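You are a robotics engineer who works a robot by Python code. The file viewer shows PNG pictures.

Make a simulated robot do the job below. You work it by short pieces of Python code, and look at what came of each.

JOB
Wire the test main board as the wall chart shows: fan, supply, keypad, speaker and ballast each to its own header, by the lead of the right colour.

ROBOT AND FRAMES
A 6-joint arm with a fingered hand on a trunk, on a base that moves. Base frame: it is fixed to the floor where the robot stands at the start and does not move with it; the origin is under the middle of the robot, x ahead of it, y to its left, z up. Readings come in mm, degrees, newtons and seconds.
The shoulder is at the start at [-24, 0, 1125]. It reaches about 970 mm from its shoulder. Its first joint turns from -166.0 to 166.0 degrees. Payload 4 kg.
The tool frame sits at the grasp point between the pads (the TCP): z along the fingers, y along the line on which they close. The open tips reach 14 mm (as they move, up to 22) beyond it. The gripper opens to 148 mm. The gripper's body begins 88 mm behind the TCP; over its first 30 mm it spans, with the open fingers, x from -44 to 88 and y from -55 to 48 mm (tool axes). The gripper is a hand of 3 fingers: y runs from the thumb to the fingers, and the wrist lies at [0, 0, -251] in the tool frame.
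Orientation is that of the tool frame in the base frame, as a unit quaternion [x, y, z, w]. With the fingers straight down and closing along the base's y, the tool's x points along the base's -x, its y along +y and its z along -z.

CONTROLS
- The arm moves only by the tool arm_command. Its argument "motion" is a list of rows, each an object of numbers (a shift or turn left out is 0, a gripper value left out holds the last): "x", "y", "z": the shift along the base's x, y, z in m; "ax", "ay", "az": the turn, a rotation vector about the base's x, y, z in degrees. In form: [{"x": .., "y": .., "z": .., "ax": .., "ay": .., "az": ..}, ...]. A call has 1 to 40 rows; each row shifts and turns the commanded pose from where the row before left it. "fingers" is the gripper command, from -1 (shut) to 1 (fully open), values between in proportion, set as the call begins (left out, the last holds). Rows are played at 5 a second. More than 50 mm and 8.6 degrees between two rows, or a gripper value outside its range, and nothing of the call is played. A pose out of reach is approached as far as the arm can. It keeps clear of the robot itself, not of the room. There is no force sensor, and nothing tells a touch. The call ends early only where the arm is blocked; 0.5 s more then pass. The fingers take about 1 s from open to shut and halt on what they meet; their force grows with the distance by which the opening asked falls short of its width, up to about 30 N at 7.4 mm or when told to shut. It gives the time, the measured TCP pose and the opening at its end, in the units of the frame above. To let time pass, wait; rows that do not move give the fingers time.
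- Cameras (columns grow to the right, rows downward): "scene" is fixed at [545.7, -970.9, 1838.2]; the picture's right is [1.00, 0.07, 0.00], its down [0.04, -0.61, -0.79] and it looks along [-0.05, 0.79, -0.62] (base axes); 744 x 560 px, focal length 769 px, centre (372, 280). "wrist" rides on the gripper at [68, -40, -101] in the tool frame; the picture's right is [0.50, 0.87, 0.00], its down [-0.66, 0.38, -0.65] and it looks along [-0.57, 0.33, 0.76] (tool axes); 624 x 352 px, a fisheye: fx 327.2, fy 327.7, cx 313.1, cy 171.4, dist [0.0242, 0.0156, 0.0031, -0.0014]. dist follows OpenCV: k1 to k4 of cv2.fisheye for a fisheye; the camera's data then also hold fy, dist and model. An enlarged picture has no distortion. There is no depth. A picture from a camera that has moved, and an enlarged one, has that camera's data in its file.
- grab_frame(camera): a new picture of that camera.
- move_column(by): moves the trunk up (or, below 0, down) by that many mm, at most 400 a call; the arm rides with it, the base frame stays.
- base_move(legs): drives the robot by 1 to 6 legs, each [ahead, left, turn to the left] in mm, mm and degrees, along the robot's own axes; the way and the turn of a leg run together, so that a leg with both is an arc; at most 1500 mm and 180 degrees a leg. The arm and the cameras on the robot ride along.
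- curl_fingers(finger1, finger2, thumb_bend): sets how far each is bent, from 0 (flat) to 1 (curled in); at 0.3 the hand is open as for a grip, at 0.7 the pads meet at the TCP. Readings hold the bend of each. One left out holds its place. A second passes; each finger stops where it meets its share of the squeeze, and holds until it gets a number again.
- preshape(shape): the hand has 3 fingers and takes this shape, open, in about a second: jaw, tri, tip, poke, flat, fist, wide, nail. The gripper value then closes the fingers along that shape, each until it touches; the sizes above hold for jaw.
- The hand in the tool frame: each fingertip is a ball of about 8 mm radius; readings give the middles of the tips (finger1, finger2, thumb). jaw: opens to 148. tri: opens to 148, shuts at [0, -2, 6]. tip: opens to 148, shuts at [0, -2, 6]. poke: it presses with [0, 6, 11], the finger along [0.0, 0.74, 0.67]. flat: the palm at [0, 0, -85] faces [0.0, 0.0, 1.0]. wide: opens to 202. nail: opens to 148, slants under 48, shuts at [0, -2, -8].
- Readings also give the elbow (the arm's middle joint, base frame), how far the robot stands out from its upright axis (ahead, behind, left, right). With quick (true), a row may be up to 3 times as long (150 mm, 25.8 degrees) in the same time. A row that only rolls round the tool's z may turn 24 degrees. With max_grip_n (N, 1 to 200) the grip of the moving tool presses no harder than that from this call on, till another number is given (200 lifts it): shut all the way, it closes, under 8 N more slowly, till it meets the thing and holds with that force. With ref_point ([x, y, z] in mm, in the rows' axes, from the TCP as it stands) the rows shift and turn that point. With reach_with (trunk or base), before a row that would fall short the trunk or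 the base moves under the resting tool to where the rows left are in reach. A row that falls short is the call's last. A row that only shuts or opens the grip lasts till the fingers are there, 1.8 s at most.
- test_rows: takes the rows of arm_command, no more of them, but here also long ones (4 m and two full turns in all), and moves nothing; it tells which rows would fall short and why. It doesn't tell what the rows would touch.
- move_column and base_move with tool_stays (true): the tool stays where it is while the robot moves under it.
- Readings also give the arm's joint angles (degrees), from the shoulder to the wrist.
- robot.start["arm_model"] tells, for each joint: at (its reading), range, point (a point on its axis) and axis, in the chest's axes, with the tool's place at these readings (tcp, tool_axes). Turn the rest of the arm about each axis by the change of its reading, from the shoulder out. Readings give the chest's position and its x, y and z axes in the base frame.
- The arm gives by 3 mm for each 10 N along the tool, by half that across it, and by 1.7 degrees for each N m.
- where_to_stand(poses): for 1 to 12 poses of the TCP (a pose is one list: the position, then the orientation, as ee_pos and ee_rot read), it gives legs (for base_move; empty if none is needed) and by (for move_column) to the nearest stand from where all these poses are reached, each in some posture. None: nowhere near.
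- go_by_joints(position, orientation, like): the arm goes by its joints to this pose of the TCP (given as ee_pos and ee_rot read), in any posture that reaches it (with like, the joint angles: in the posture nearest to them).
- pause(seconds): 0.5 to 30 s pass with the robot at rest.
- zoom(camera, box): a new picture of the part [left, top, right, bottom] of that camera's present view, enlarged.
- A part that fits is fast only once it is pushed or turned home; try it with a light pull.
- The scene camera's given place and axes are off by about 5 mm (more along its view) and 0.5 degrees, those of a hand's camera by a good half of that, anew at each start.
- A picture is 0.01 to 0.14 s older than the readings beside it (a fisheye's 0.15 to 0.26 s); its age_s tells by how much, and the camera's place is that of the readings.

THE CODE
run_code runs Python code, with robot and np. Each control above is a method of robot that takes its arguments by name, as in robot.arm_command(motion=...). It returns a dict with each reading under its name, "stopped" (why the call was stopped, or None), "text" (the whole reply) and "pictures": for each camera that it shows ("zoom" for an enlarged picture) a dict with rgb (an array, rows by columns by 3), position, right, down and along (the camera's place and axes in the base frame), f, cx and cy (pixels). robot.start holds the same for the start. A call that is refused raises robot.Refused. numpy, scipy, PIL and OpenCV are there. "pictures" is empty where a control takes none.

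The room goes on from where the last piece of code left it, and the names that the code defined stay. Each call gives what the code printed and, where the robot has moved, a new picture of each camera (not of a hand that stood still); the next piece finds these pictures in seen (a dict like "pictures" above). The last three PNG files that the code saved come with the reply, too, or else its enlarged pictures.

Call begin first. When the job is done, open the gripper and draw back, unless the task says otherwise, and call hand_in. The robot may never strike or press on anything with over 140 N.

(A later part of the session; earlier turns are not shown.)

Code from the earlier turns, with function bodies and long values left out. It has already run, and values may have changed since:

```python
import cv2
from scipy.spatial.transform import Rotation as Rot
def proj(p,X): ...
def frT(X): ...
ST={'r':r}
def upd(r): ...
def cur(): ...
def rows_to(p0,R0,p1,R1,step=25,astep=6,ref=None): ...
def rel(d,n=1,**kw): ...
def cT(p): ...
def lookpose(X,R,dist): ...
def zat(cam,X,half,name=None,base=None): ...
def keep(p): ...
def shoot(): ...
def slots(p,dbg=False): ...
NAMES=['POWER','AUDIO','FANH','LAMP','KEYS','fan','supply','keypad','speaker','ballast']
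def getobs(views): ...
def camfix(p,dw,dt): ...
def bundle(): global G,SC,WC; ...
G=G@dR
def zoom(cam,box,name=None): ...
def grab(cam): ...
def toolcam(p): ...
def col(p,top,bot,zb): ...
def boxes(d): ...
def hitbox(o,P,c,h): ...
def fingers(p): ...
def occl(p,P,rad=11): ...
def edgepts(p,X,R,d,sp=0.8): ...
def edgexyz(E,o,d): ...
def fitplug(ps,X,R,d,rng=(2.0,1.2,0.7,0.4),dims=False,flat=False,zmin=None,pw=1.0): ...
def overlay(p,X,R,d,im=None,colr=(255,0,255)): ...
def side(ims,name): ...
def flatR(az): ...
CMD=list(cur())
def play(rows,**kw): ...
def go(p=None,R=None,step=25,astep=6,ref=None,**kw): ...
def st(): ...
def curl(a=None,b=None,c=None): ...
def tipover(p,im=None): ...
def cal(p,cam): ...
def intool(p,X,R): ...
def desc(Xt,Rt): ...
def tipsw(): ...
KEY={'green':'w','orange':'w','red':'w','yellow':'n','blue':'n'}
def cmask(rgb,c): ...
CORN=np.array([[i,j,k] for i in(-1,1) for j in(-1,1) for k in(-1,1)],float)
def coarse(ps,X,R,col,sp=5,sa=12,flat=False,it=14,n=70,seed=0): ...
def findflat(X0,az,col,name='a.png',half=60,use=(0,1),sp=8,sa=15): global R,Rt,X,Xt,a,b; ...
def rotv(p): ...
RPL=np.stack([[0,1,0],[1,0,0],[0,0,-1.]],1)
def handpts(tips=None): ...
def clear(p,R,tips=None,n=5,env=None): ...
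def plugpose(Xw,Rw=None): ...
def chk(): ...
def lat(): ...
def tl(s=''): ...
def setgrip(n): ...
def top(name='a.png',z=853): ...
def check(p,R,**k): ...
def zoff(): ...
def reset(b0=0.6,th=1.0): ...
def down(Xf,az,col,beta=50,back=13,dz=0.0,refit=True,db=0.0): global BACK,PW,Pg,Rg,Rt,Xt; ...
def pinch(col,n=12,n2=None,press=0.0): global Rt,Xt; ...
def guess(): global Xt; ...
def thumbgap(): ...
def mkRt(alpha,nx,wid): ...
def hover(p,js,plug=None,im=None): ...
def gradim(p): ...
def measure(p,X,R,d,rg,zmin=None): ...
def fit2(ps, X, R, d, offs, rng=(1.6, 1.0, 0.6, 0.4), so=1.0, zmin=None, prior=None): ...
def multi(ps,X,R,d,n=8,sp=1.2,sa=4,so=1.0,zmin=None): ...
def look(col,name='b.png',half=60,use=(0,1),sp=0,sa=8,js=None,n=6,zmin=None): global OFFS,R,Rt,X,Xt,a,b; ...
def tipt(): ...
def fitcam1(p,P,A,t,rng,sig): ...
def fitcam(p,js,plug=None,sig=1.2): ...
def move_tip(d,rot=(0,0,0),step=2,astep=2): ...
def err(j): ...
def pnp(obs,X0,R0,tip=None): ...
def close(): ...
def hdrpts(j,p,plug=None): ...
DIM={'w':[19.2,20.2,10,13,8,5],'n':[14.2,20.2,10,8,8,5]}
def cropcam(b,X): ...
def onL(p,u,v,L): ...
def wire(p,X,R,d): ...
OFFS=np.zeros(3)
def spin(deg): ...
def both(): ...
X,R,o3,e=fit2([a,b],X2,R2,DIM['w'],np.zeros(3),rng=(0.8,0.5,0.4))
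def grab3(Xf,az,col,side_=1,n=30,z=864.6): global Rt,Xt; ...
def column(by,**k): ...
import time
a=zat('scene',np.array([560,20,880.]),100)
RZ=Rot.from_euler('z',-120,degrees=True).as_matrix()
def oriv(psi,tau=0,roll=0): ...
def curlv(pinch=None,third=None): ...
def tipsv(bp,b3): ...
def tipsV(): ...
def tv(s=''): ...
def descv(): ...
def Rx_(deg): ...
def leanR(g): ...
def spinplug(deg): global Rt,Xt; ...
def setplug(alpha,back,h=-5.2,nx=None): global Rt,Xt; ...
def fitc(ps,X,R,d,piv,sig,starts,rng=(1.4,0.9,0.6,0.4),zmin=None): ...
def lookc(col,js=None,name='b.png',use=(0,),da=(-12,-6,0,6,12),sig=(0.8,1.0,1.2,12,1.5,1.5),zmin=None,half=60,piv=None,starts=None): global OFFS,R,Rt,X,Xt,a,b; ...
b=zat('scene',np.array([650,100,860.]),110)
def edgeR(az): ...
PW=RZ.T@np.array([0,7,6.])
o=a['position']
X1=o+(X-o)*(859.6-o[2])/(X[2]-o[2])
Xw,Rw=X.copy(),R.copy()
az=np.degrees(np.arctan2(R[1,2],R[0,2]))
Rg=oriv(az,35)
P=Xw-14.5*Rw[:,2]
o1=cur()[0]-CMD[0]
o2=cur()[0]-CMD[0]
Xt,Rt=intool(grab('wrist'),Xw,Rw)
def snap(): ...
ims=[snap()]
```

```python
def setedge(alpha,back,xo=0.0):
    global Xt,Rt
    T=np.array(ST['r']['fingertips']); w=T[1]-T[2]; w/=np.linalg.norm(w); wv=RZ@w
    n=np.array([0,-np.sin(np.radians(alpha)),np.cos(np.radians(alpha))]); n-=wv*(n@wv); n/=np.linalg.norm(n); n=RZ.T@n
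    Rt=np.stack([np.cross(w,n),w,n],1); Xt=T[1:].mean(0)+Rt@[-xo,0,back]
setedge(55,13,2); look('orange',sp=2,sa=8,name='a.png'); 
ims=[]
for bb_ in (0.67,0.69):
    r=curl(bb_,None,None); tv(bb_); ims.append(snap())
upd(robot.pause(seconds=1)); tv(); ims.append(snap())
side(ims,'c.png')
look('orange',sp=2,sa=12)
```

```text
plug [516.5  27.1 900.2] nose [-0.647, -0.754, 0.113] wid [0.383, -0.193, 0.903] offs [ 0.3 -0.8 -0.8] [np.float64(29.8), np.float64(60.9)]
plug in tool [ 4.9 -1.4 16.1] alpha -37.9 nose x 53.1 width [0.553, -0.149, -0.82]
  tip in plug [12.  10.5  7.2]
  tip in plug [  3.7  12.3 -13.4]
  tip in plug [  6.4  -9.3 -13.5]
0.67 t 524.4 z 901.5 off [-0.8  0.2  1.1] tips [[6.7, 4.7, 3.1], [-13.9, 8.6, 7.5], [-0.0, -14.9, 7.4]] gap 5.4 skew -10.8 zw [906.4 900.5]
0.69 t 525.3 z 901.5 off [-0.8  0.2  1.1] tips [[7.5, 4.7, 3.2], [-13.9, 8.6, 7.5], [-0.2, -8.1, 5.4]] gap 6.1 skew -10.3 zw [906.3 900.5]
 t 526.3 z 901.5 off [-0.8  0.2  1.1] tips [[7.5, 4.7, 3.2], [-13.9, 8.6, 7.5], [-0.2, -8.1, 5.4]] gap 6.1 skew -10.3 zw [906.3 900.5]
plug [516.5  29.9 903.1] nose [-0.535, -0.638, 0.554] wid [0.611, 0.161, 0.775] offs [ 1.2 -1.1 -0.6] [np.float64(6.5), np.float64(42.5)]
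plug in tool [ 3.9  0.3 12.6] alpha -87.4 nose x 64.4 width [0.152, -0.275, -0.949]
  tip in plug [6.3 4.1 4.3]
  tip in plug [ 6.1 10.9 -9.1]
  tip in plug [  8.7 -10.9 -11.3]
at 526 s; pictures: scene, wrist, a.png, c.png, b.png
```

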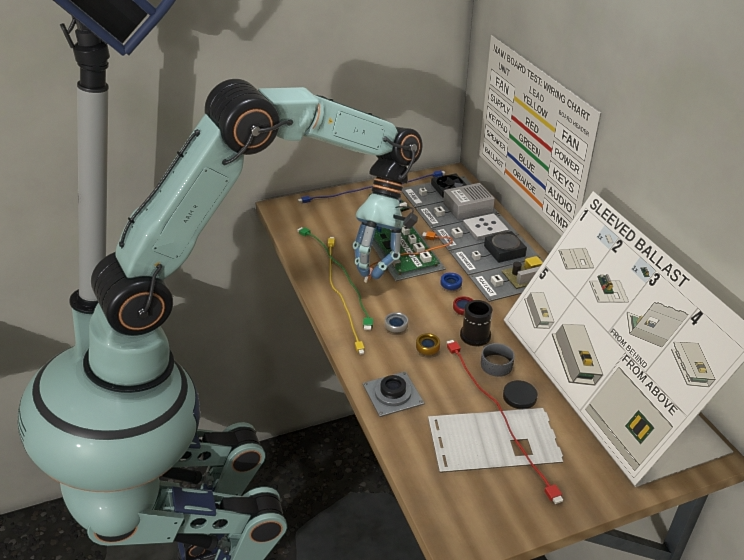

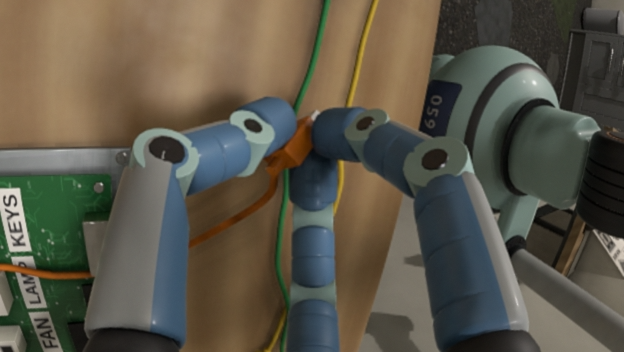

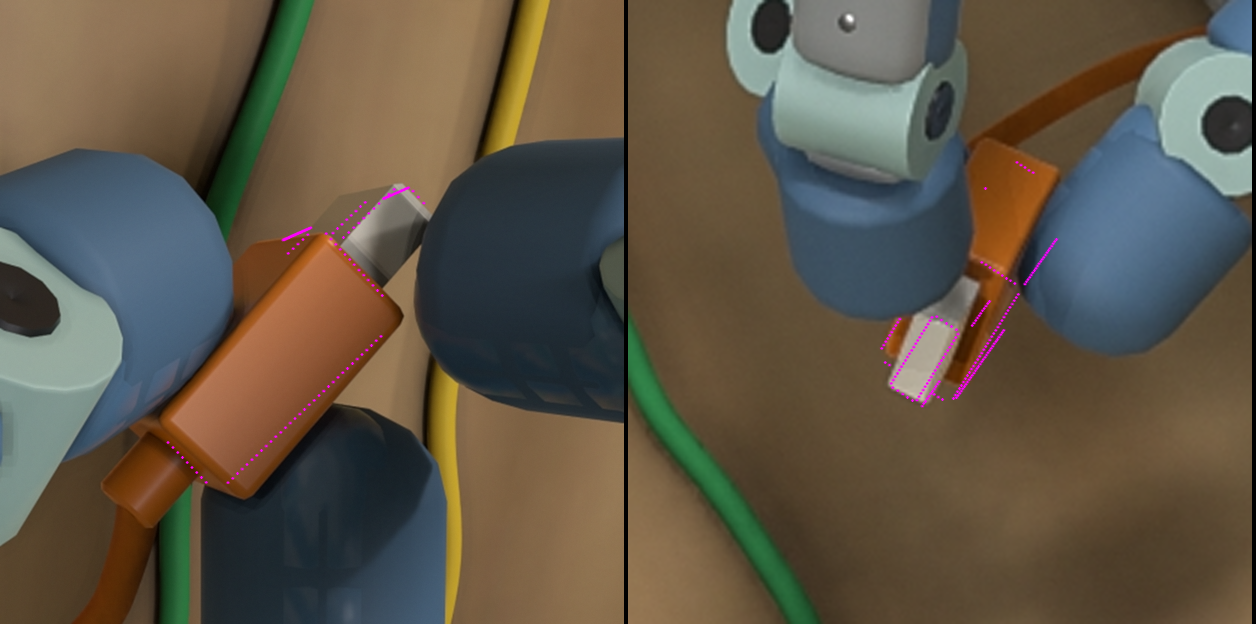

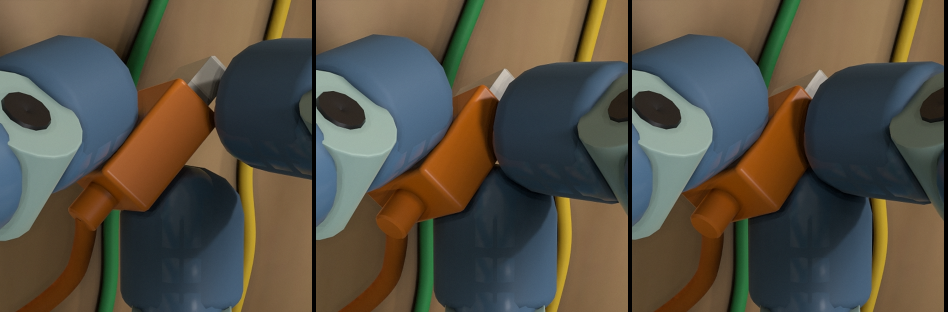

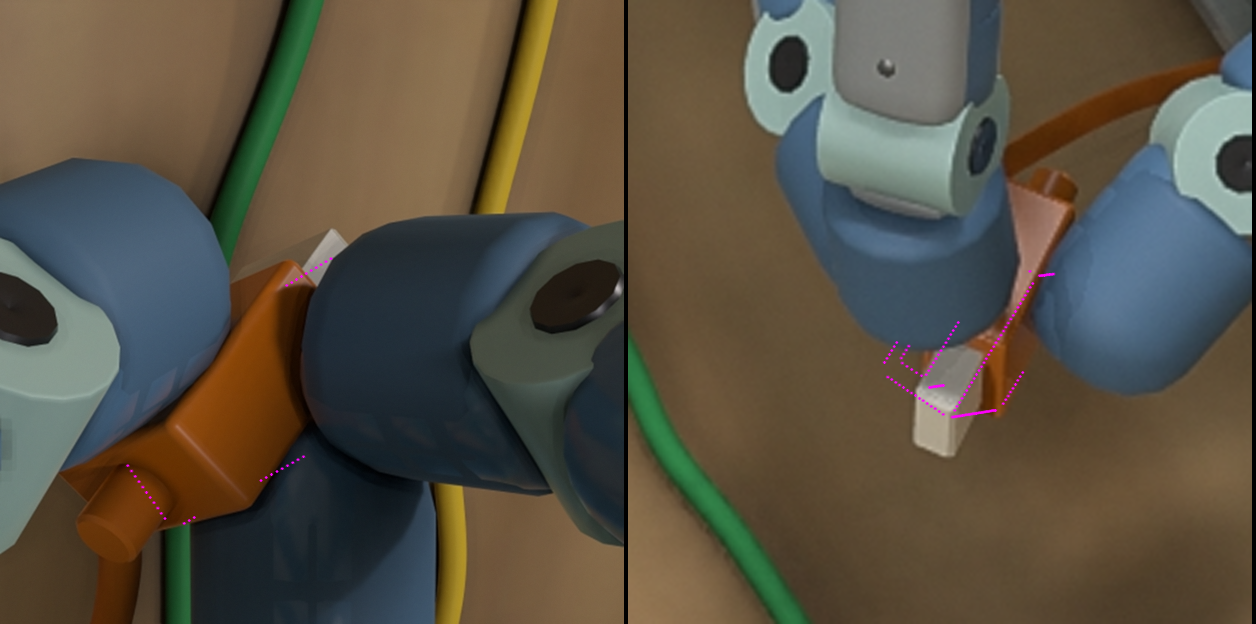

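```python
def masks(p,col):
    h=cv2.cvtColor(cv2.GaussianBlur(p['rgb'],(0,0),1),cv2.COLOR_RGB2HSV).astype(int); H,S,V=h[...,0],h[...,1],h[...,2]
    body={'orange':((H>=6)&(H<19)&(S>178)&(V>30))|((H>=4)&(H<=11)&(S>85)&(V>110)),'green':(H>55)&(H<82)&(S>90)&(V>12),'yellow':(H>=20)&(H<=32)&(S>135),
          'red':((H<6)|(H>170))&(S>100)&(V>20),'blue':(H>=110)&(H<=126)&(S>120)&(V>15)}[col]
    zone=np.zeros(H.shape,np.uint8)
    for a_,b_ in fingers(p):
        for s in np.linspace(0,1,6):
            c=a_+(b_-a_)*s; z=(c-p['position'])@p['along']
            if z>20:
                u,v=proj(p,c)[0]
                if abs(u)<5000 and abs(v)<5000: cv2.circle(zone,(int(u),int(v)),int(13.5*p['f']/z),1,-1)
    fg=(zone>0)&~body&(((H>=60)&(H<=115)&(S>25))|(V<30))
    tg=(S<62)&(V>45)&~fg
    return body,tg,fg
def sdist(P,d):
    c,h,_=boxes(d)[0]; q=np.abs(P-c)-h; return np.linalg.norm(np.maximum(q,0),axis=-1)+np.minimum(q.max(-1),0)
def gfit(ps,X,R,col,piv,sig,touch=(),wt=0.8,it=16,n=90,runs=3,zmin=None,tipsW=None,edge=True,prior=1.0):
    d=DIM[KEY[col]]; bx=boxes(d)+[(np.array([0,0,-d[1]-3]),np.array([2.6,2.6,3]),0)]; sig=np.array(sig,float); C=X+R@piv; M=[]
    for p in ps:
        sc=p['f']/((X-p['position'])@p['along']); k=min(1,2.5/sc); body,tg,fg=masks(p,col)
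        mb=np.where(body,1.,np.where(fg,-0.03,-1.)); mt=np.where(tg,wt,np.where(fg,-0.03,-0.8))
        M.append((p,k,cv2.resize(mb,None,fx=k,fy=k,interpolation=cv2.INTER_AREA),cv2.resize(mt,None,fx=k,fy=k,interpolation=cv2.INTER_AREA),1/(sc*k)**2))
    PT=np.vstack([c+CORN*(h-0.15*(i==0)) for i,(c,h,_) in enumerate(bx)])
    def pose(v):
        R2=R@Rot.from_rotvec(np.radians(v[3:6])).as_matrix(); return C+R@v[:3]-R2@piv,R2
    def sil(X2,R2):
        s=0; W=PT@R2.T+X2
        for p,k,mb,mt,w in M:
            im=np.zeros(mb.shape,np.uint8); order=(2,0,1) if ((p['position']-X2)@R2[:,2])>0 else (1,0,2); uv=np.round(((proj(p,W)+0.5)*k-0.5)*8).astype(np.int32)
            for i in order:
                if i==1 and zmin is not None: continue
                cv2.fillConvexPoly(im,cv2.convexHull(uv[8*i:8*i+8]),2 if i==1 else 1,8,3)
            s+=(mb[im==1].sum()+mt[im==2].sum())*w
        if tipsW is not None:
            sd=sdist((tipsW-X2)@R2,d)
            for i in range(3): s-=2.0*(max(0,5.5-sd[i])**2+(max(0,sd[i]-8.5)**2 if i in touch else 0))
        return s
    cands=[]
    for r_ in range(runs):
        rg=np.random.default_rng(r_); mu=np.zeros(6); Cv=np.diag(sig**2)
        for i in range(it):
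            V=rg.multivariate_normal(mu,Cv,n*(3 if i==0 else 1)); V[0]=mu; s=np.array([sil(*pose(v))-prior*((v/sig)**2).sum() for v in V]); E=V[np.argsort(-s)[:n//6]]
            Cv=0.45*Cv+0.55*((E-mu).T@(E-mu))/len(E); mu=E.mean(0)
        X2,R2=pose(mu); s0=sil(X2,R2); off=np.zeros(3); sc=0; se=0
        if edge:
            se,X2,R2,v,sc=fitc(ps,X2,R2,d,np.array([0,0,-6.]),(1,1,1,3,3,3),[np.zeros(6)]+[rg.normal(0,1,6)*[.5,.5,.5,2,2,2] for _ in range(2)],rng=(1.1,0.7,0.4),zmin=zmin); off=v[6:]
        cands.append((se+0.3*sil(X2,R2),X2,R2,off,round(s0,1),round(sil(X2,R2),1),sc))
    cands.sort(key=lambda c:-c[0]); c=cands[0]
    print('gfit',[(round(x[0],1),round(float(np.linalg.norm(x[1]+8*x[2][:,2]-c[1]-8*c[2][:,2])),1),round(float(np.degrees(Rot.from_matrix(x[2]@c[2].T).magnitude())),1)) for x in cands],c[4:])
    return c[1],c[2],c[3]
def lookg(col,js=None,name='b.png',use=(0,1),sig=(2,2,2,10,10,10),touch=(1,2),zmin=None,half=60,piv=None,wt=0.8,held=True,**k):
    global Xt,Rt,X,R,a,b,OFFS
    w=grab('wrist'); tp,tR=w['tool']; X=tp+tR@Xt; R=tR@Rt; d=DIM[KEY[col]]
    a=zat('wrist',X+(0 if js else -6)*R[:,2],half,base=w); b=zat('scene',X,62)
    if js:
        a,t,m=fitcam(a,js,(X,R,d)); print('camfix',t,m); X=X+t; b['tool']=a['tool']; wt=0.05
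    T=np.array(ST['r']['fingertips']); tp,tR=a['tool']
    if piv is None: piv=(T[1:].mean(0)-Xt)@Rt if held else np.array([0,0,-10.])
    X,R,OFFS=gfit([(a,b)[i] for i in use],X,R,col,piv,sig,touch if held else (),wt=wt,zmin=zmin,tipsW=T@tR.T+tp,**k); Xt,Rt=intool(a,X,R)
    nv=RZ@Rt[:,2]; print('plug',X,'nose',R[:,2].round(3).tolist(),'wid',R[:,0].round(3).tolist(),'offs',OFFS); print('alpha',round(np.degrees(np.arctan2(-nv[1],nv[2])),1),'nx',round(np.degrees(np.arcsin(nv[0])),1),'tips in plug',np.round((T-Xt)@Rt,1).tolist())
    ia=overlay(a,X,R,d)
    if js:
        ia=hover(a,js,(X,R,d),ia); tip=X+8*R[:,2]; print('tip-slot',tip-G[js[0]],'shoulder',X-G[js[0]],'rot err',err(js[0])[1])
    bb=cropcam(b,X); side([ia,overlay(bb,X+OFFS,R,d)],name)
def err(j):
    tip=X+8*R[:,2]+OFFS*0.5; RP=RPL if R[1,0]>0 else RPL@np.diag([-1,-1,1.]); return tip-G[j],np.degrees(Rot.from_matrix(R@RP.T).as_rotvec())
setedge(30,13,2); t0=time.time(); lookg('orange',sig=(2,1,2,6,15,6),touch=(0,1,2)); print(time.time()-t0)
ims=[]
for p in (a,b):
    bd,tg,fg=masks(p,'orange'); ims.append((np.stack([bd,tg,fg],-1)*255).astype(np.uint8))
side(ims,'c.png')
```

```text
gfit [(np.float64(153.9), 0.0, 0.0), (np.float64(151.8), 0.1, 0.3), (np.float64(151.7), 0.0, 1.5)] (np.float64(254.2), np.float64(245.4), array([12.4, 68.3]))
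plug [519.6  33.3 894.4] nose [-0.608, -0.531, -0.59] wid [-0.167, -0.641, 0.749] offs [0.2 0.2 0.3]
alpha 18.9 nx 2.8 tips in plug [[14.8, 7.1, -6.7], [1.4, 10.7, -12.6], [3.9, -11.2, -10.8]]
11.473121643066406
at 526 s; pictures: b.png, c.png
```

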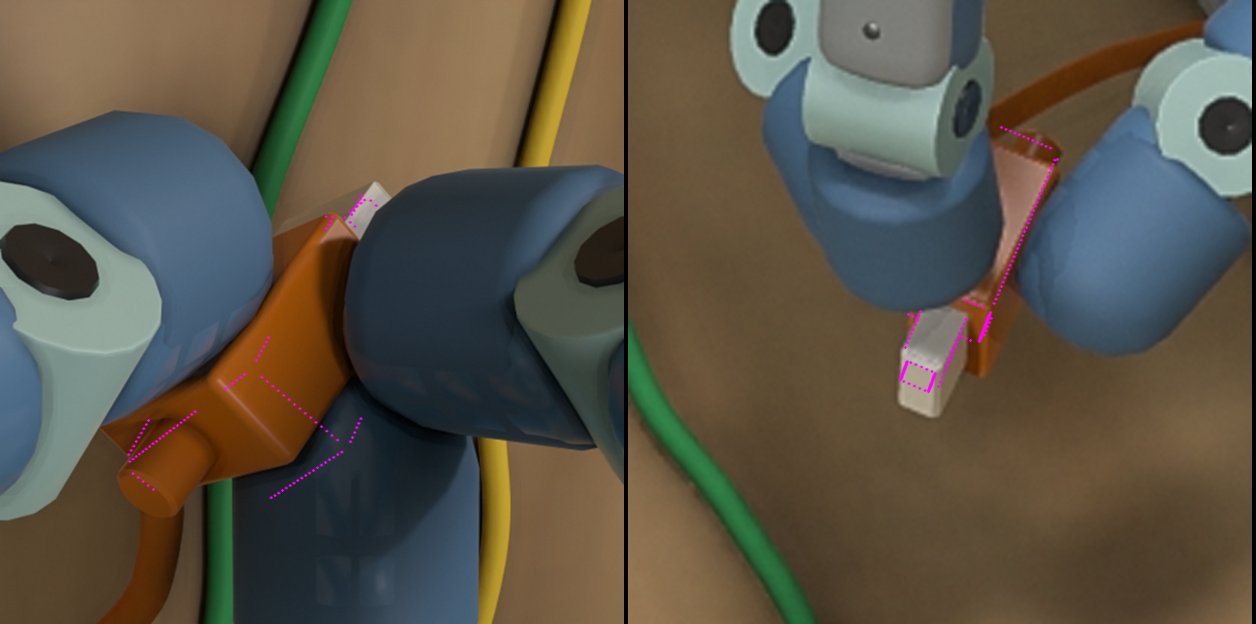

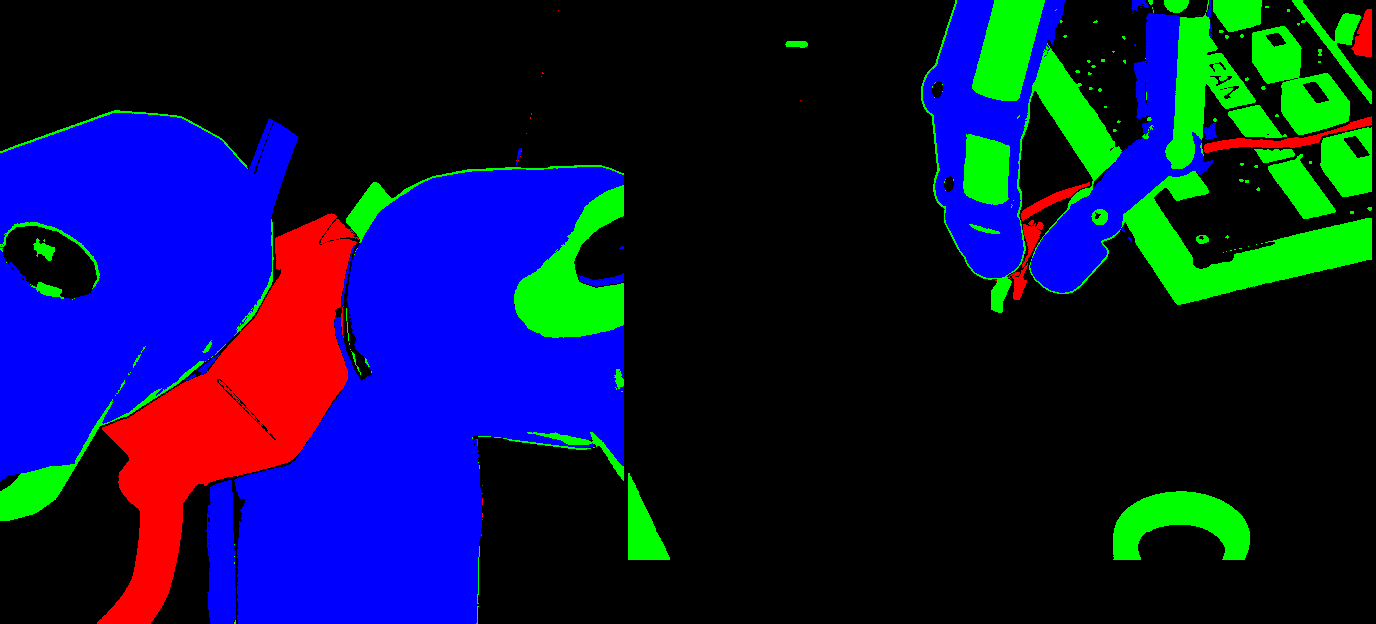

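```python
def fdepth(p,Dr,rad=9.2):
    o=p['position']; Z=np.full(len(Dr),1e9)
    for i,(a_,b_) in enumerate(fingers(p)):
        for s in np.linspace(0,1,8):
            r=rad-0.7*(i%3==0 and s==0)+1.0*(i%3>0); c=a_+(b_-a_)*s-o; t=Dr@c; q=r*r-(c@c-t*t); Z=np.minimum(Z,np.where((q>0)&(t>0),t-np.sqrt(np.maximum(q,0)),1e9))
    return Z
def occl(p,P,rad=10.2):
    D=P-p['position']; L=np.linalg.norm(D,axis=1); return fdepth(p,D/L[:,None],rad)<L-2.2
def pixset(p,C,col,rad=27,st=0.55):
    dist=(C-p['position'])@p['along']; sc=p['f']/dist; u0,v0=proj(p,C)[0]; g=np.arange(-rad,rad+0.01,st)*sc; U,V=np.meshgrid(u0+g,v0+g); m=(U-u0)**2+(V-v0)**2<(rad*sc)**2
    H,W=p['rgb'].shape[:2]; m&=(U>=0)&(U<=W-1)&(V>=0)&(V<=H-1); U=U[m]; V=V[m]
    Dr=((U-p['cx'])/p['f'])[:,None]*p['right']+((V-p['cy'])/p['f'])[:,None]*p['down']+p['along']; Dr/=np.linalg.norm(Dr,axis=1)[:,None]
    k=max(1,int(st*sc)); cl=[cv2.blur(x.astype(np.float32),(k,k))[np.round(V).astype(int),np.round(U).astype(int)] for x in masks(p,col)]
    return Dr.astype(np.float32),fdepth(p,Dr).astype(np.float32),cl,st*st
def raybox(o,iD,c,h):
    t1=(c-h-o).astype(np.float32)[:,None]*iD; t2=(c+h-o).astype(np.float32)[:,None]*iD; lo=np.minimum(t1,t2); hi=np.maximum(t1,t2)
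    tn=np.maximum(np.maximum(lo[0],lo[1]),lo[2]); tf=np.minimum(np.minimum(hi[0],hi[1]),hi[2]); return np.where(tn<tf,tn,np.float32(1e8))
def gfit(ps,X,R,col,piv,sig,touch=(),wt=0.8,it=14,n=60,runs=3,zmin=None,tipsW=None,edge=True,prior=1.0,rad=27):
    d=DIM[KEY[col]]; bx=boxes(d)+[(np.array([0,0,-d[1]-3]),np.array([2.6,2.6,3]),0)]; sig=np.array(sig,float); C=X+R@piv
    M=[(p,)+pixset(p,X-9*R[:,2],col,rad) for p in ps]
    def pose(v):
        R2=R@Rot.from_rotvec(np.radians(v[3:6])).as_matrix(); return C+R@v[:3]-R2@piv,R2
    def sil(X2,R2):
        s=0
        for p,Dr,Zf,(bd,tg,fg),w in M:
            o=(p['position']-X2)@R2; Dl=R2.T.astype(np.float32)@Dr.T; iD=1/np.where(np.abs(Dl)<1e-6,np.float32(1e-6),Dl)
            zb=np.minimum(raybox(o,iD,bx[0][0],bx[0][1]-0.15),raybox(o,iD,bx[2][0],bx[2][1])); zt=raybox(o,iD,bx[1][0],bx[1][1]-0.1)
            if zmin is not None: zt=np.where(p['position'][2]+Dr[:,2]*zt>zmin,zt,1e8)
            z=np.minimum(zb,zt); m=z<1e7; isb=(zb<=zt)[m]; vis=np.clip((Zf[m]-z[m]+0.5)/4,0,1)*np.where(Zf[m]>1e8,0.35,1)
            good=np.where(isb,bd[m],tg[m]); f_=fg[m]; bad=1-good-f_
            s+=(good*np.where(isb,1,wt)-bad*np.where(isb,1,np.where(bd[m]>0.5,1,0.5))-f_*(0.02+0.9*vis)).sum()*w
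        if tipsW is not None:
            sd=sdist((tipsW-X2)@R2,d)
            for i in range(3): s-=2.0*(max(0,5.5-sd[i])**2+(max(0,sd[i]-8.5)**2 if i in touch else 0))
        return float(s)
    cands=[]
    for r_ in range(runs):
        rg=np.random.default_rng(r_); mu=np.zeros(6); Cv=np.diag(sig**2)
        for i in range(it):
            V=rg.multivariate_normal(mu,Cv,n*(3 if i==0 else 1)); V[0]=mu; s=np.array([sil(*pose(v))-prior*((v/sig)**2).sum() for v in V]); E=V[np.argsort(-s)[:n//5]]
            Cv=0.5*Cv+0.5*((E-mu).T@(E-mu))/len(E); mu=E.mean(0)
        X2,R2=pose(mu); s0=sil(X2,R2); off=np.zeros(3); sc=0; se=0
        if edge:
            se,X2,R2,v,sc=fitc(ps,X2,R2,d,np.array([0,0,-6.]),(1,1,1,3,3,3),[np.zeros(6)]+[rg.normal(0,1,6)*[.5,.5,.5,2,2,2] for _ in range(2)],rng=(1.1,0.7,0.4),zmin=zmin); off=v[6:]
        cands.append((se+0.3*sil(X2,R2),X2,R2,off,round(s0,1),round(sil(X2,R2),1),sc))
    cands.sort(key=lambda c:-c[0]); c=cands[0]
    print('gfit',[(round(float(x[0]),1),round(float(np.linalg.norm(x[1]+8*x[2][:,2]-c[1]-8*c[2][:,2])),1),round(float(np.degrees(Rot.from_matrix(x[2]@c[2].T).magnitude())),1)) for x in cands],c[4:])
    return c[1],c[2],c[3]
setedge(30,13,2); t0=time.time(); lookg('orange',sig=(2,1,2,6,15,6),touch=(0,1,2)); print(time.time()-t0)
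```

```text
gfit [(178.6, 0.0, 0.0), (176.9, 0.0, 0.1), (175.8, 0.1, 0.5)] (236.2, 232.0, array([36.2, 73.4]))
plug [519.4  31.8 892.8] nose [-0.679, -0.616, -0.401] wid [-0.108, -0.456, 0.884] offs [0.  0.1 0.1]
alpha 31.5 nx 2.2 tips in plug [[17.2, 6.9, -4.7], [5.8, 12.1, -12.9], [5.7, -9.9, -12.1]]
12.163698196411133
at 526 s; pictures: b.png
```

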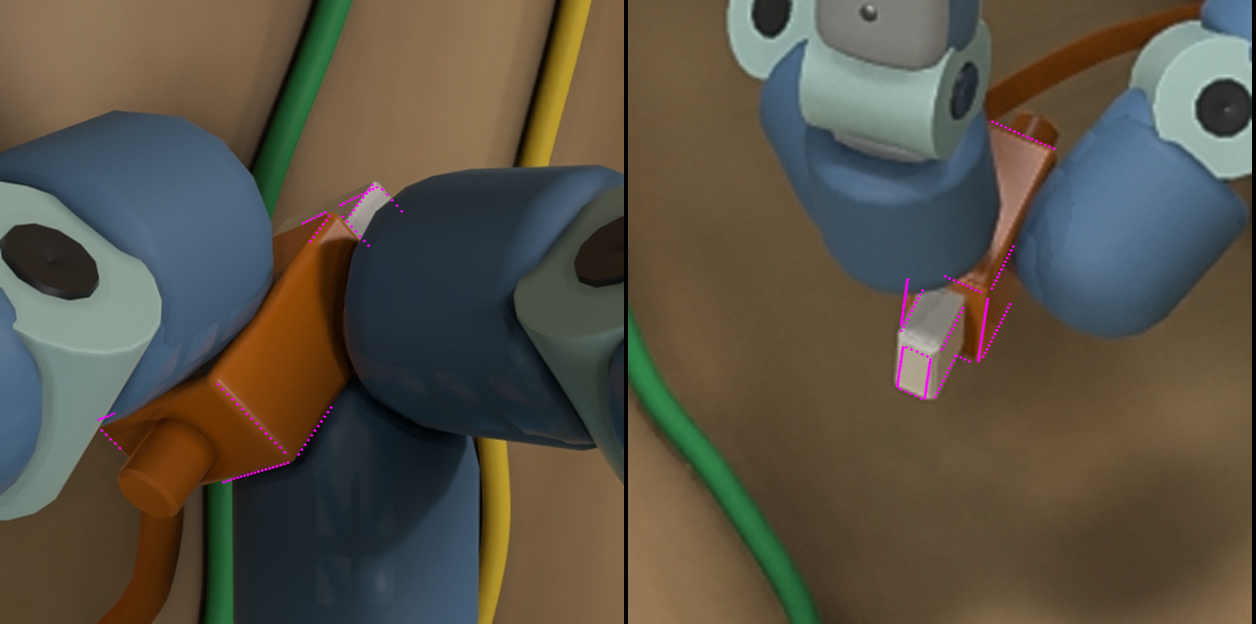

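```python
RPF=RPL@np.diag([-1,-1,1.])
for j in (9,3):
    for RP in (RPL,RPF):
        pp,Rh=plugpose(G[j],RP); print(NAMES[j],'z',Rh[:,2].round(2).tolist(),'cam',(pp+Rh@[76,-44,-110]).round()); check(pp,Rh,n=4)
```

```text
ballast z [-0.16, -0.5, -0.85] cam [742.  90. 955.]
ik [ -4.9  62.4   0.   12.1 -31.3 100.2 -16.9] False [('f2.0', 'ballast', -1.0), ('f1.0', 'sballast', -0.8), ('f3.0', 'sballast', 2.7), ('f2.1', 'ballast', 3.0)]
ballast z [0.16, 0.5, -0.85] cam [ 824. -156.  955.]
ik [  19.3   51.8    0.    34.5   35.7   84.5 -219.8] False [('wr', 'sign', -59.0), ('fl', 'sign', -42.0), ('palm', 'sign', -24.0), ('cam', 'sign', -20.0)]
LAMP z [-0.16, -0.5, -0.85] cam [631. 242. 965.]
ik [-19.2  44.8   0.   46.7 -28.8  96.9   4.3] True [('f1.0', 'hdrs', -5.6), ('f1.1', 'hdrs', -3.0), ('f3.0', 'hdrs', 2.7), ('f2.0', 'hdrs', 3.8)]
LAMP z [0.16, 0.5, -0.85] cam [714.  -4. 965.]
ik [   7.5   22.6    0.    87.4   39.1   58.5 -225.1] False [('f1.0', 'hdrs', -5.6), ('f1.1', 'hdrs', -3.1), ('f3.0', 'hdrs', 2.7), ('f2.0', 'hdrs', 3.8)]
at 526 s; pictures: none, as the robot has not moved
```

```python
pp,Rh=plugpose(G[3]+[0,0,19],RPL)
rel([10,10,40],3)
go(pp+[-40,0,35],Rh,step=15,astep=7); st()
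go(pp,Rh,step=12); tv()
lookg('orange',js=[3],sig=(1,1,1,3,6,3),touch=(0,1,2))
```

```text
t 532.1 p [638.7 132.2 944. ] -cmd [-0.3  0.2 -0.9] [-0.   0.1  0. ] q [-20.8, 34.5, 0.0, 57.9, -28.5, 97.1, 6.2] tips [[7.3, 2.5, 5.0], [-7.8, 4.1, 3.2], [-0.5, -16.3, 7.5]] [0.7, 0.71, 0.66]
 t 533.5 z 908.4 off [ 0.4  0.3 -0.1] tips [[7.5, 4.7, 3.2], [-13.9, 8.6, 7.5], [-1.5, -7.6, 5.0]] gap 6.1 skew -10.3 zw [909.2 908.6]
camfix [-1.9 -0.2  0.3] 138.8
gfit [(255.9, 0.0, 0.0), (254.0, 0.2, 0.5), (252.8, 0.5, 0.9)] (436.1, 406.8, array([39.7, 95.1]))
plug [670.4 118.2 897.2] nose [-0.001, -0.051, -0.999] wid [-0.016, 0.999, -0.051] offs [0.4 0.2 0.5]
alpha 28.7 nx 3.2 tips in plug [[17.3, 5.8, -5.7], [5.3, 12.2, -12.7], [5.6, -9.9, -12.0]]
tip-slot [-2.2 -1.1 11.9] shoulder [-2.2 -0.7 19.9] rot err [-2.9  0.1  0.9]
at 533 s; pictures: scene, wrist, b.png
```

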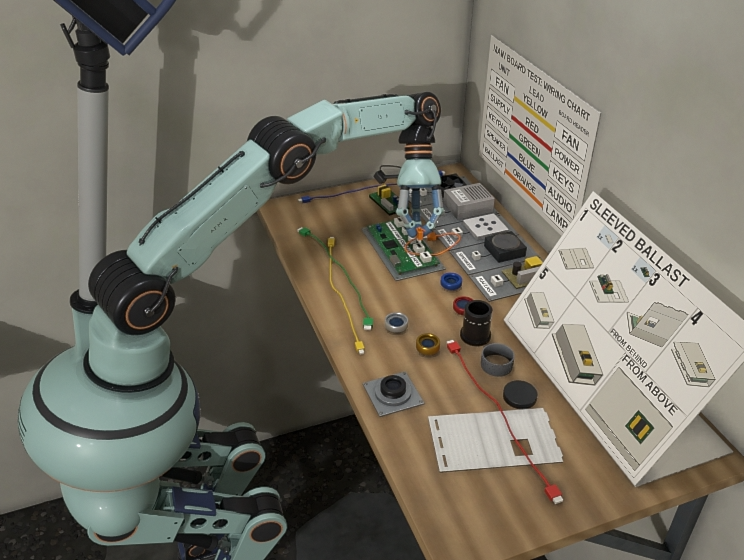

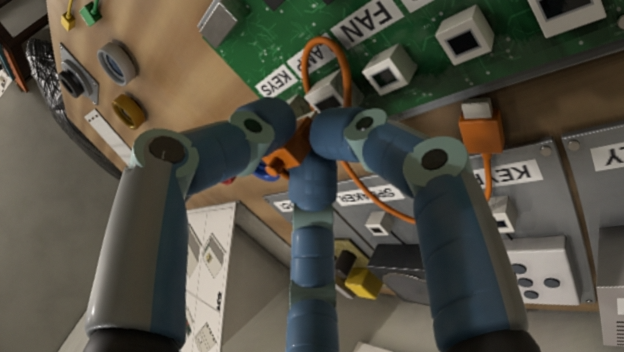

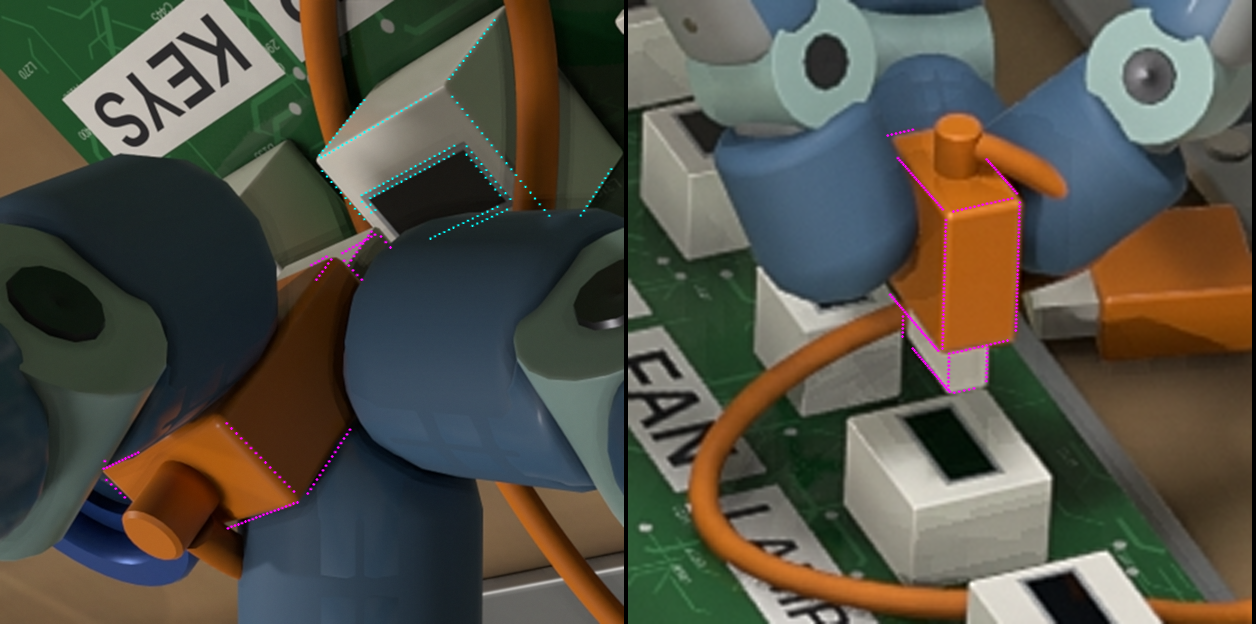

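```python
e,re=err(3); move_tip(-e+[0,0,2.5],-re,step=3,astep=2); tv()
lookg('orange',js=[3],sig=(0.7,0.7,0.7,2,3,2),touch=(0,1,2),runs=2,it=8)
```

```text
t 534.5 z 899.0 off [ 0.5  0.2 -0.1] tips [[7.5, 4.7, 3.2], [-13.9, 8.6, 7.5], [-1.5, -7.6, 5.0]] gap 6.1 skew -10.3 zw [899.9 899. ]
camfix [ 0.2 -1.2  0.1] 106.3
gfit [(249.0, 0.0, 0.0), (247.9, 0.1, 1.1)] (419.6, 417.8, array([38.7, 85.1]))
plug [674.8 118.9 888.4] nose [0.016, -0.02, -1.0] wid [0.003, 1.0, -0.02] offs [-0.4  0.2  0.1]
alpha 27.7 nx 4.0 tips in plug [[16.5, 6.1, -5.0], [4.4, 12.6, -11.7], [4.6, -9.5, -11.2]]
tip-slot [ 2.3 -0.1  3. ] shoulder [ 2.2  0.  11. ] rot err [-1.2 -0.9 -0.2]
at 535 s; pictures: scene, wrist, b.png
```

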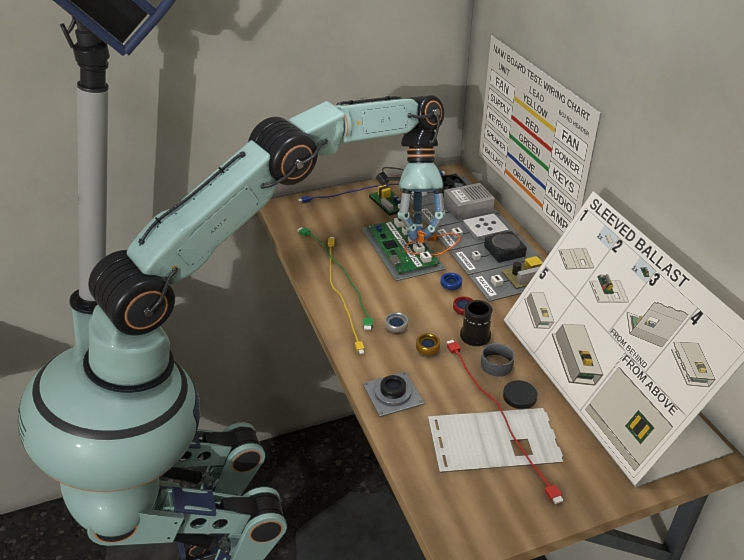

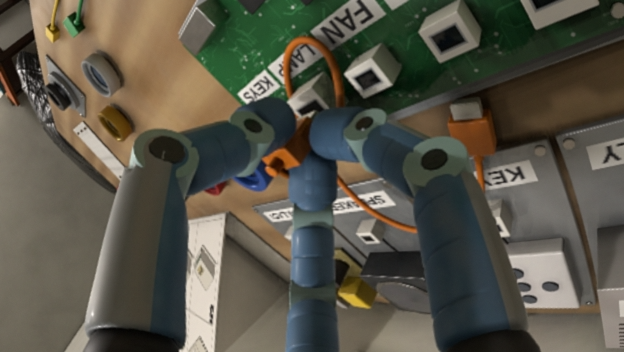

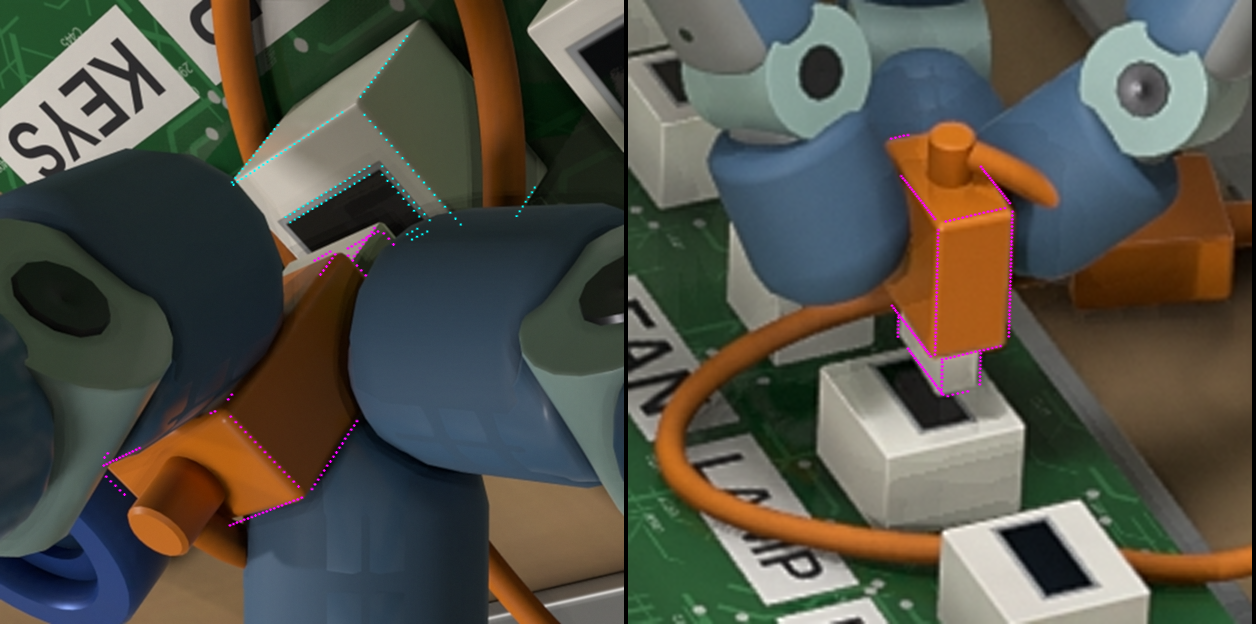

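```python
e,re=err(3); move_tip(-e*[0.9,1,1]+[0,0,1.8],-re*0.7,step=2,astep=2); tv()
lookg('orange',js=[3],sig=(0.7,0.7,0.7,2,3,2),touch=(0,1,2),runs=2,it=8)
```

```text
t 535.4 z 897.8 off [0.1 1.2 0.4] tips [[7.5, 4.7, 3.2], [-13.9, 8.6, 7.5], [-1.5, -7.6, 5.0]] gap 6.1 skew -10.3 zw [899.1 898.5]
camfix [ 0.6 -0.2 -0.5] 82.8
gfit [(255.1, 0.0, 0.0), (251.0, 0.6, 0.8)] (424.0, 418.6, array([39.1, 90.8]))
plug [672.5 120.5 886.7] nose [-0.012, 0.008, -1.0] wid [0.03, 1.0, 0.008] offs [-0. -0. -0.]
alpha 28.2 nx 2.9 tips in plug [[16.3, 6.2, -5.0], [4.5, 13.0, -11.9], [4.0, -9.1, -11.1]]
tip-slot [-0.2  1.7  1.3] shoulder [-0.1  1.7  9.3] rot err [ 0.5  0.7 -1.7]
at 535 s; pictures: scene, wrist, b.png
```

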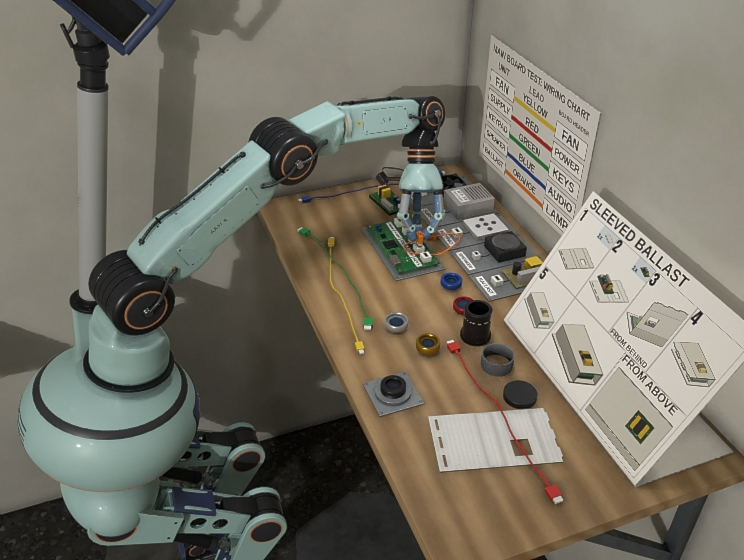

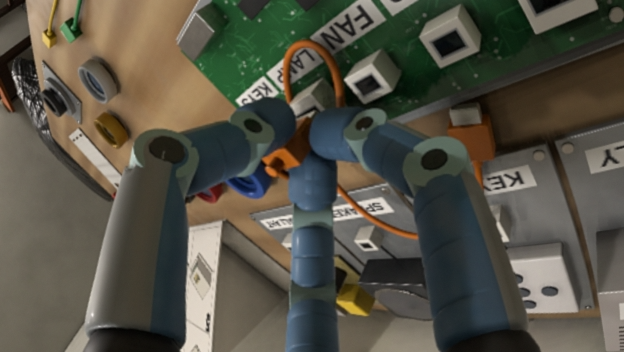

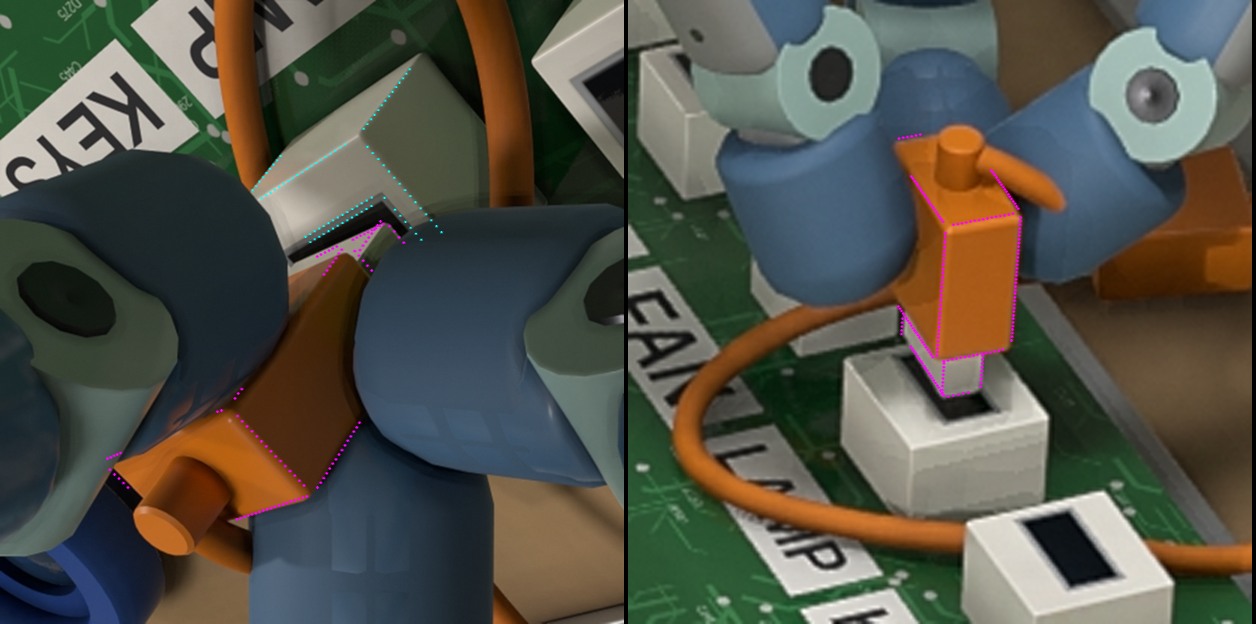

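```python
def ssnap(j,dz=8):
    X_=G[j]+[0,0,dz]; b_=zat('scene',X_,62); u,v=proj(b_,X_)[0].astype(int); return cv2.resize(b_['rgb'][v-75:v+75,u-60:u+60],None,fx=2.5,fy=2.5,interpolation=cv2.INTER_CUBIC)
move_tip([0.1,-1.4,-0.5],[0,0,1],step=2); tv('hov'); ims=[ssnap(3)]
for k in range(5):
    rel([0,0,-2.0],2); tv('push'); ims.append(ssnap(3))
side(ims,'c.png')
lookg('orange',js=[3],sig=(0.7,0.7,2,2,3,2),touch=(0,1,2),runs=2,it=8,zmin=877.6)
```

```text
hov t 535.8 z 897.3 off [-0.3  1.1 -2.3] tips [[7.5, 4.7, 3.2], [-13.9, 8.6, 7.5], [-1.5, -7.6, 5.0]] gap 6.1 skew -10.3 zw [895.9 895.3]
push t 536.4 z 895.3 off [-0.2  0.8 -0.6] tips [[7.5, 4.7, 3.2], [-13.9, 8.6, 7.5], [-1.5, -7.6, 5.0]] gap 6.1 skew -10.3 zw [895.6 895. ]
push t 537.1 z 893.3 off [-1.1  0.8 -0.3] tips [[7.5, 4.7, 3.2], [-13.9, 8.6, 7.5], [-0.3, -7.6, 4.9]] gap 6.1 skew -10.3 zw [893.9 893.3]
push t 537.9 z 891.3 off [-0.9  1.2  0. ] tips [[7.5, 2.6, 1.7], [-13.9, 8.6, 7.5], [1.3, -12.0, 7.0]] gap 6.9 skew -15.7 zw [892.5 891.6]
push t 538.8 z 889.3 off [-0.2  1.3 -0.9] tips [[6.6, 4.3, 2.1], [-13.9, 8.6, 7.5], [-0.1, -9.0, 6.5]] gap 5.6 skew -11.9 zw [890.1 888.7]
push t 539.5 z 887.3 off [-0.1  1.2  0.6] tips [[6.6, 4.3, 2.1], [-13.9, 8.6, 7.5], [-1.9, -8.7, 6.3]] gap 5.6 skew -11.9 zw [889.6 888.1]
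camfix [ 0.9  0.3 -0.1] 19.0
gfit [(282.2, 0.0, 0.0), (279.8, 0.3, 0.2)] (498.8, 490.4, array([59.6, 76.2]))
plug [673.2 120.1 882.7] nose [-0.056, -0.043, -0.997] wid [-0.034, 0.999, -0.041] offs [-0.1  0.2  0.1]
alpha 24.8 nx 1.1 tips in plug [[16.5, 6.6, 1.4], [4.5, 12.3, -7.7], [4.1, -9.2, -5.0]]
tip-slot [ 0.2  0.9 -2.7] shoulder [0.6 1.2 5.3] rot err [-2.4  3.3  1.9]
at 540 s; pictures: scene, wrist, c.png, b.png
```

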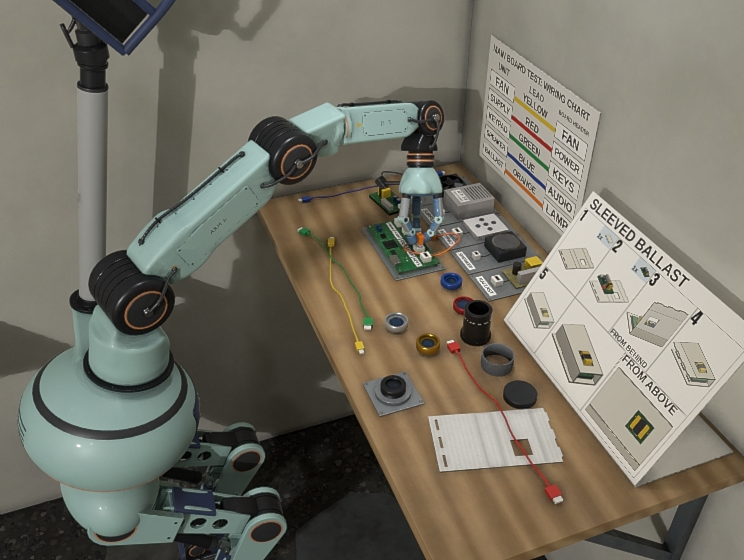

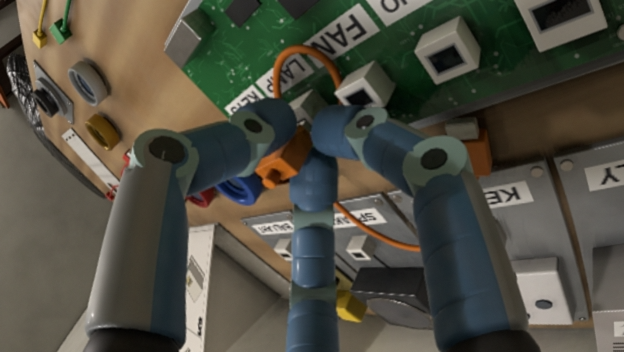

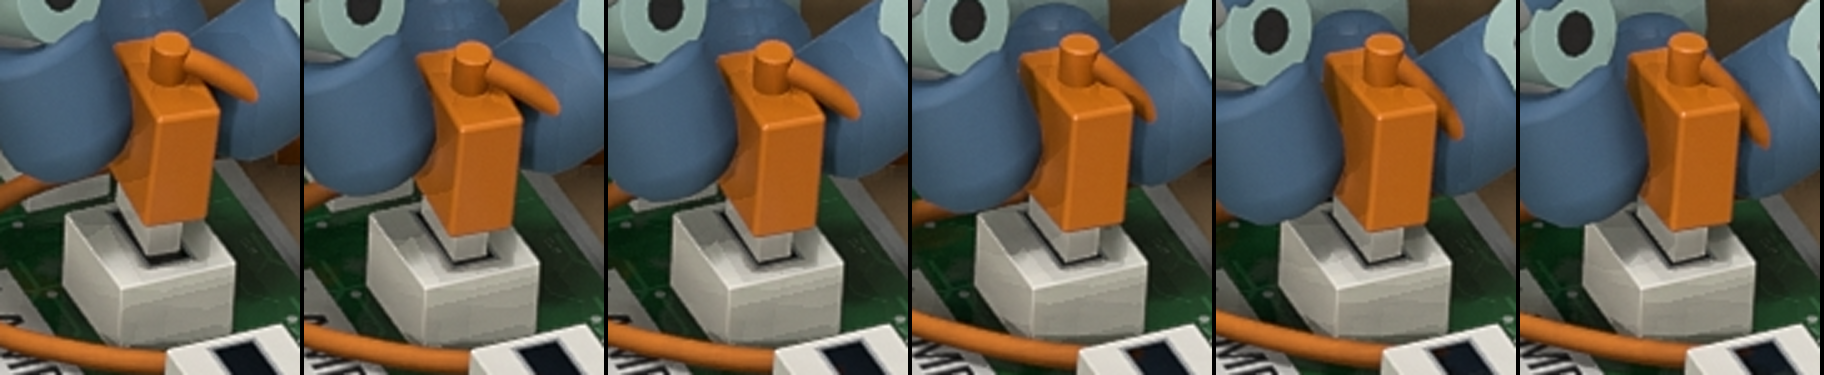

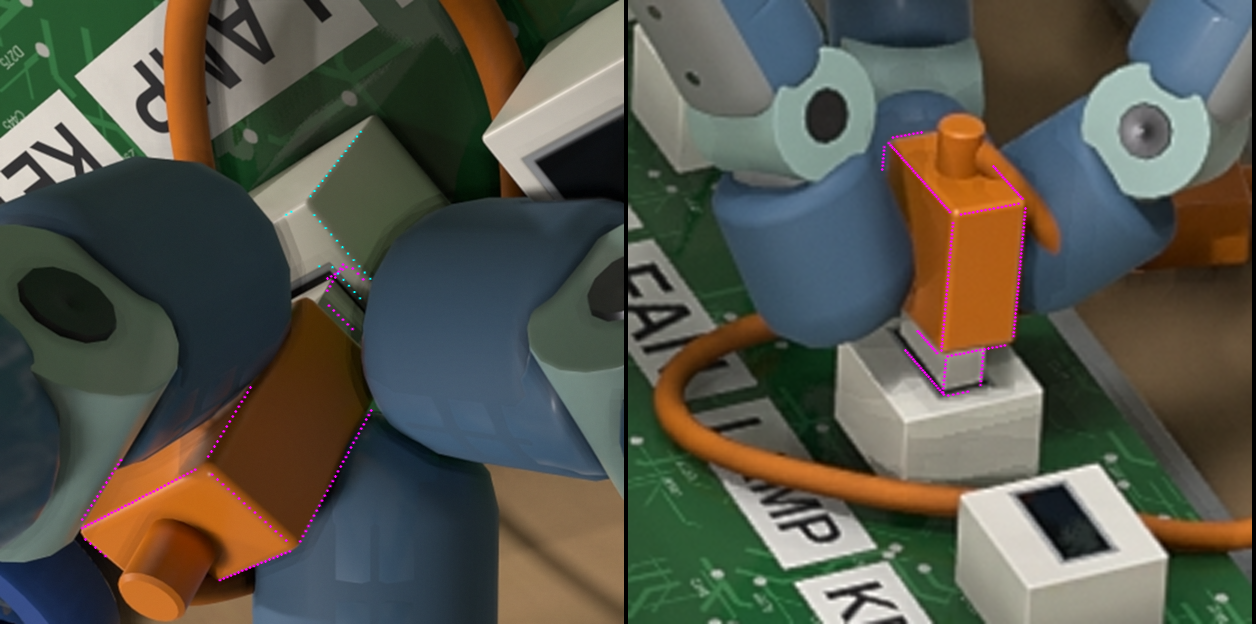

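```python
ims=[ssnap(3,14)]
rel([0,0,1.0],1); tv('unload')
setgrip(30); curl(None,0.665,0.645); tv('open'); ims.append(ssnap(3,14))
dv=CMD[1]@RZ.T@np.array([-2.0,-1.2,0]); dv[2]=0; print(dv)
rel(dv+[0,0,10.5],3); tv('up'); ims.append(ssnap(3,14))
side(ims,'c.png')
```

```text
unload t 539.9 z 888.3 off [ 0.   1.2 -0.2] tips [[6.6, 4.3, 2.1], [-13.9, 8.6, 7.5], [-1.9, -8.7, 6.3]] gap 5.6 skew -11.9 zw [889.8 888.4]
open t 541.9 z 888.3 off [-0.3  1.1 -0.2] tips [[14.9, 7.2, 2.8], [-17.3, 10.1, 7.9], [10.4, -15.8, 5.9]] gap 16.7 skew -5.1 zw [890.1 888.9]
[-1.7  1.5  0. ]
up t 543.3 z 898.8 off [-0.5  0.1 -1.4] tips [[14.0, 8.5, 4.0], [-17.3, 10.1, 7.9], [-0.5, -10.7, 6.1]] gap 15.6 skew -2.9 zw [899.  898.2]
at 543 s; pictures: scene, wrist, c.png
```

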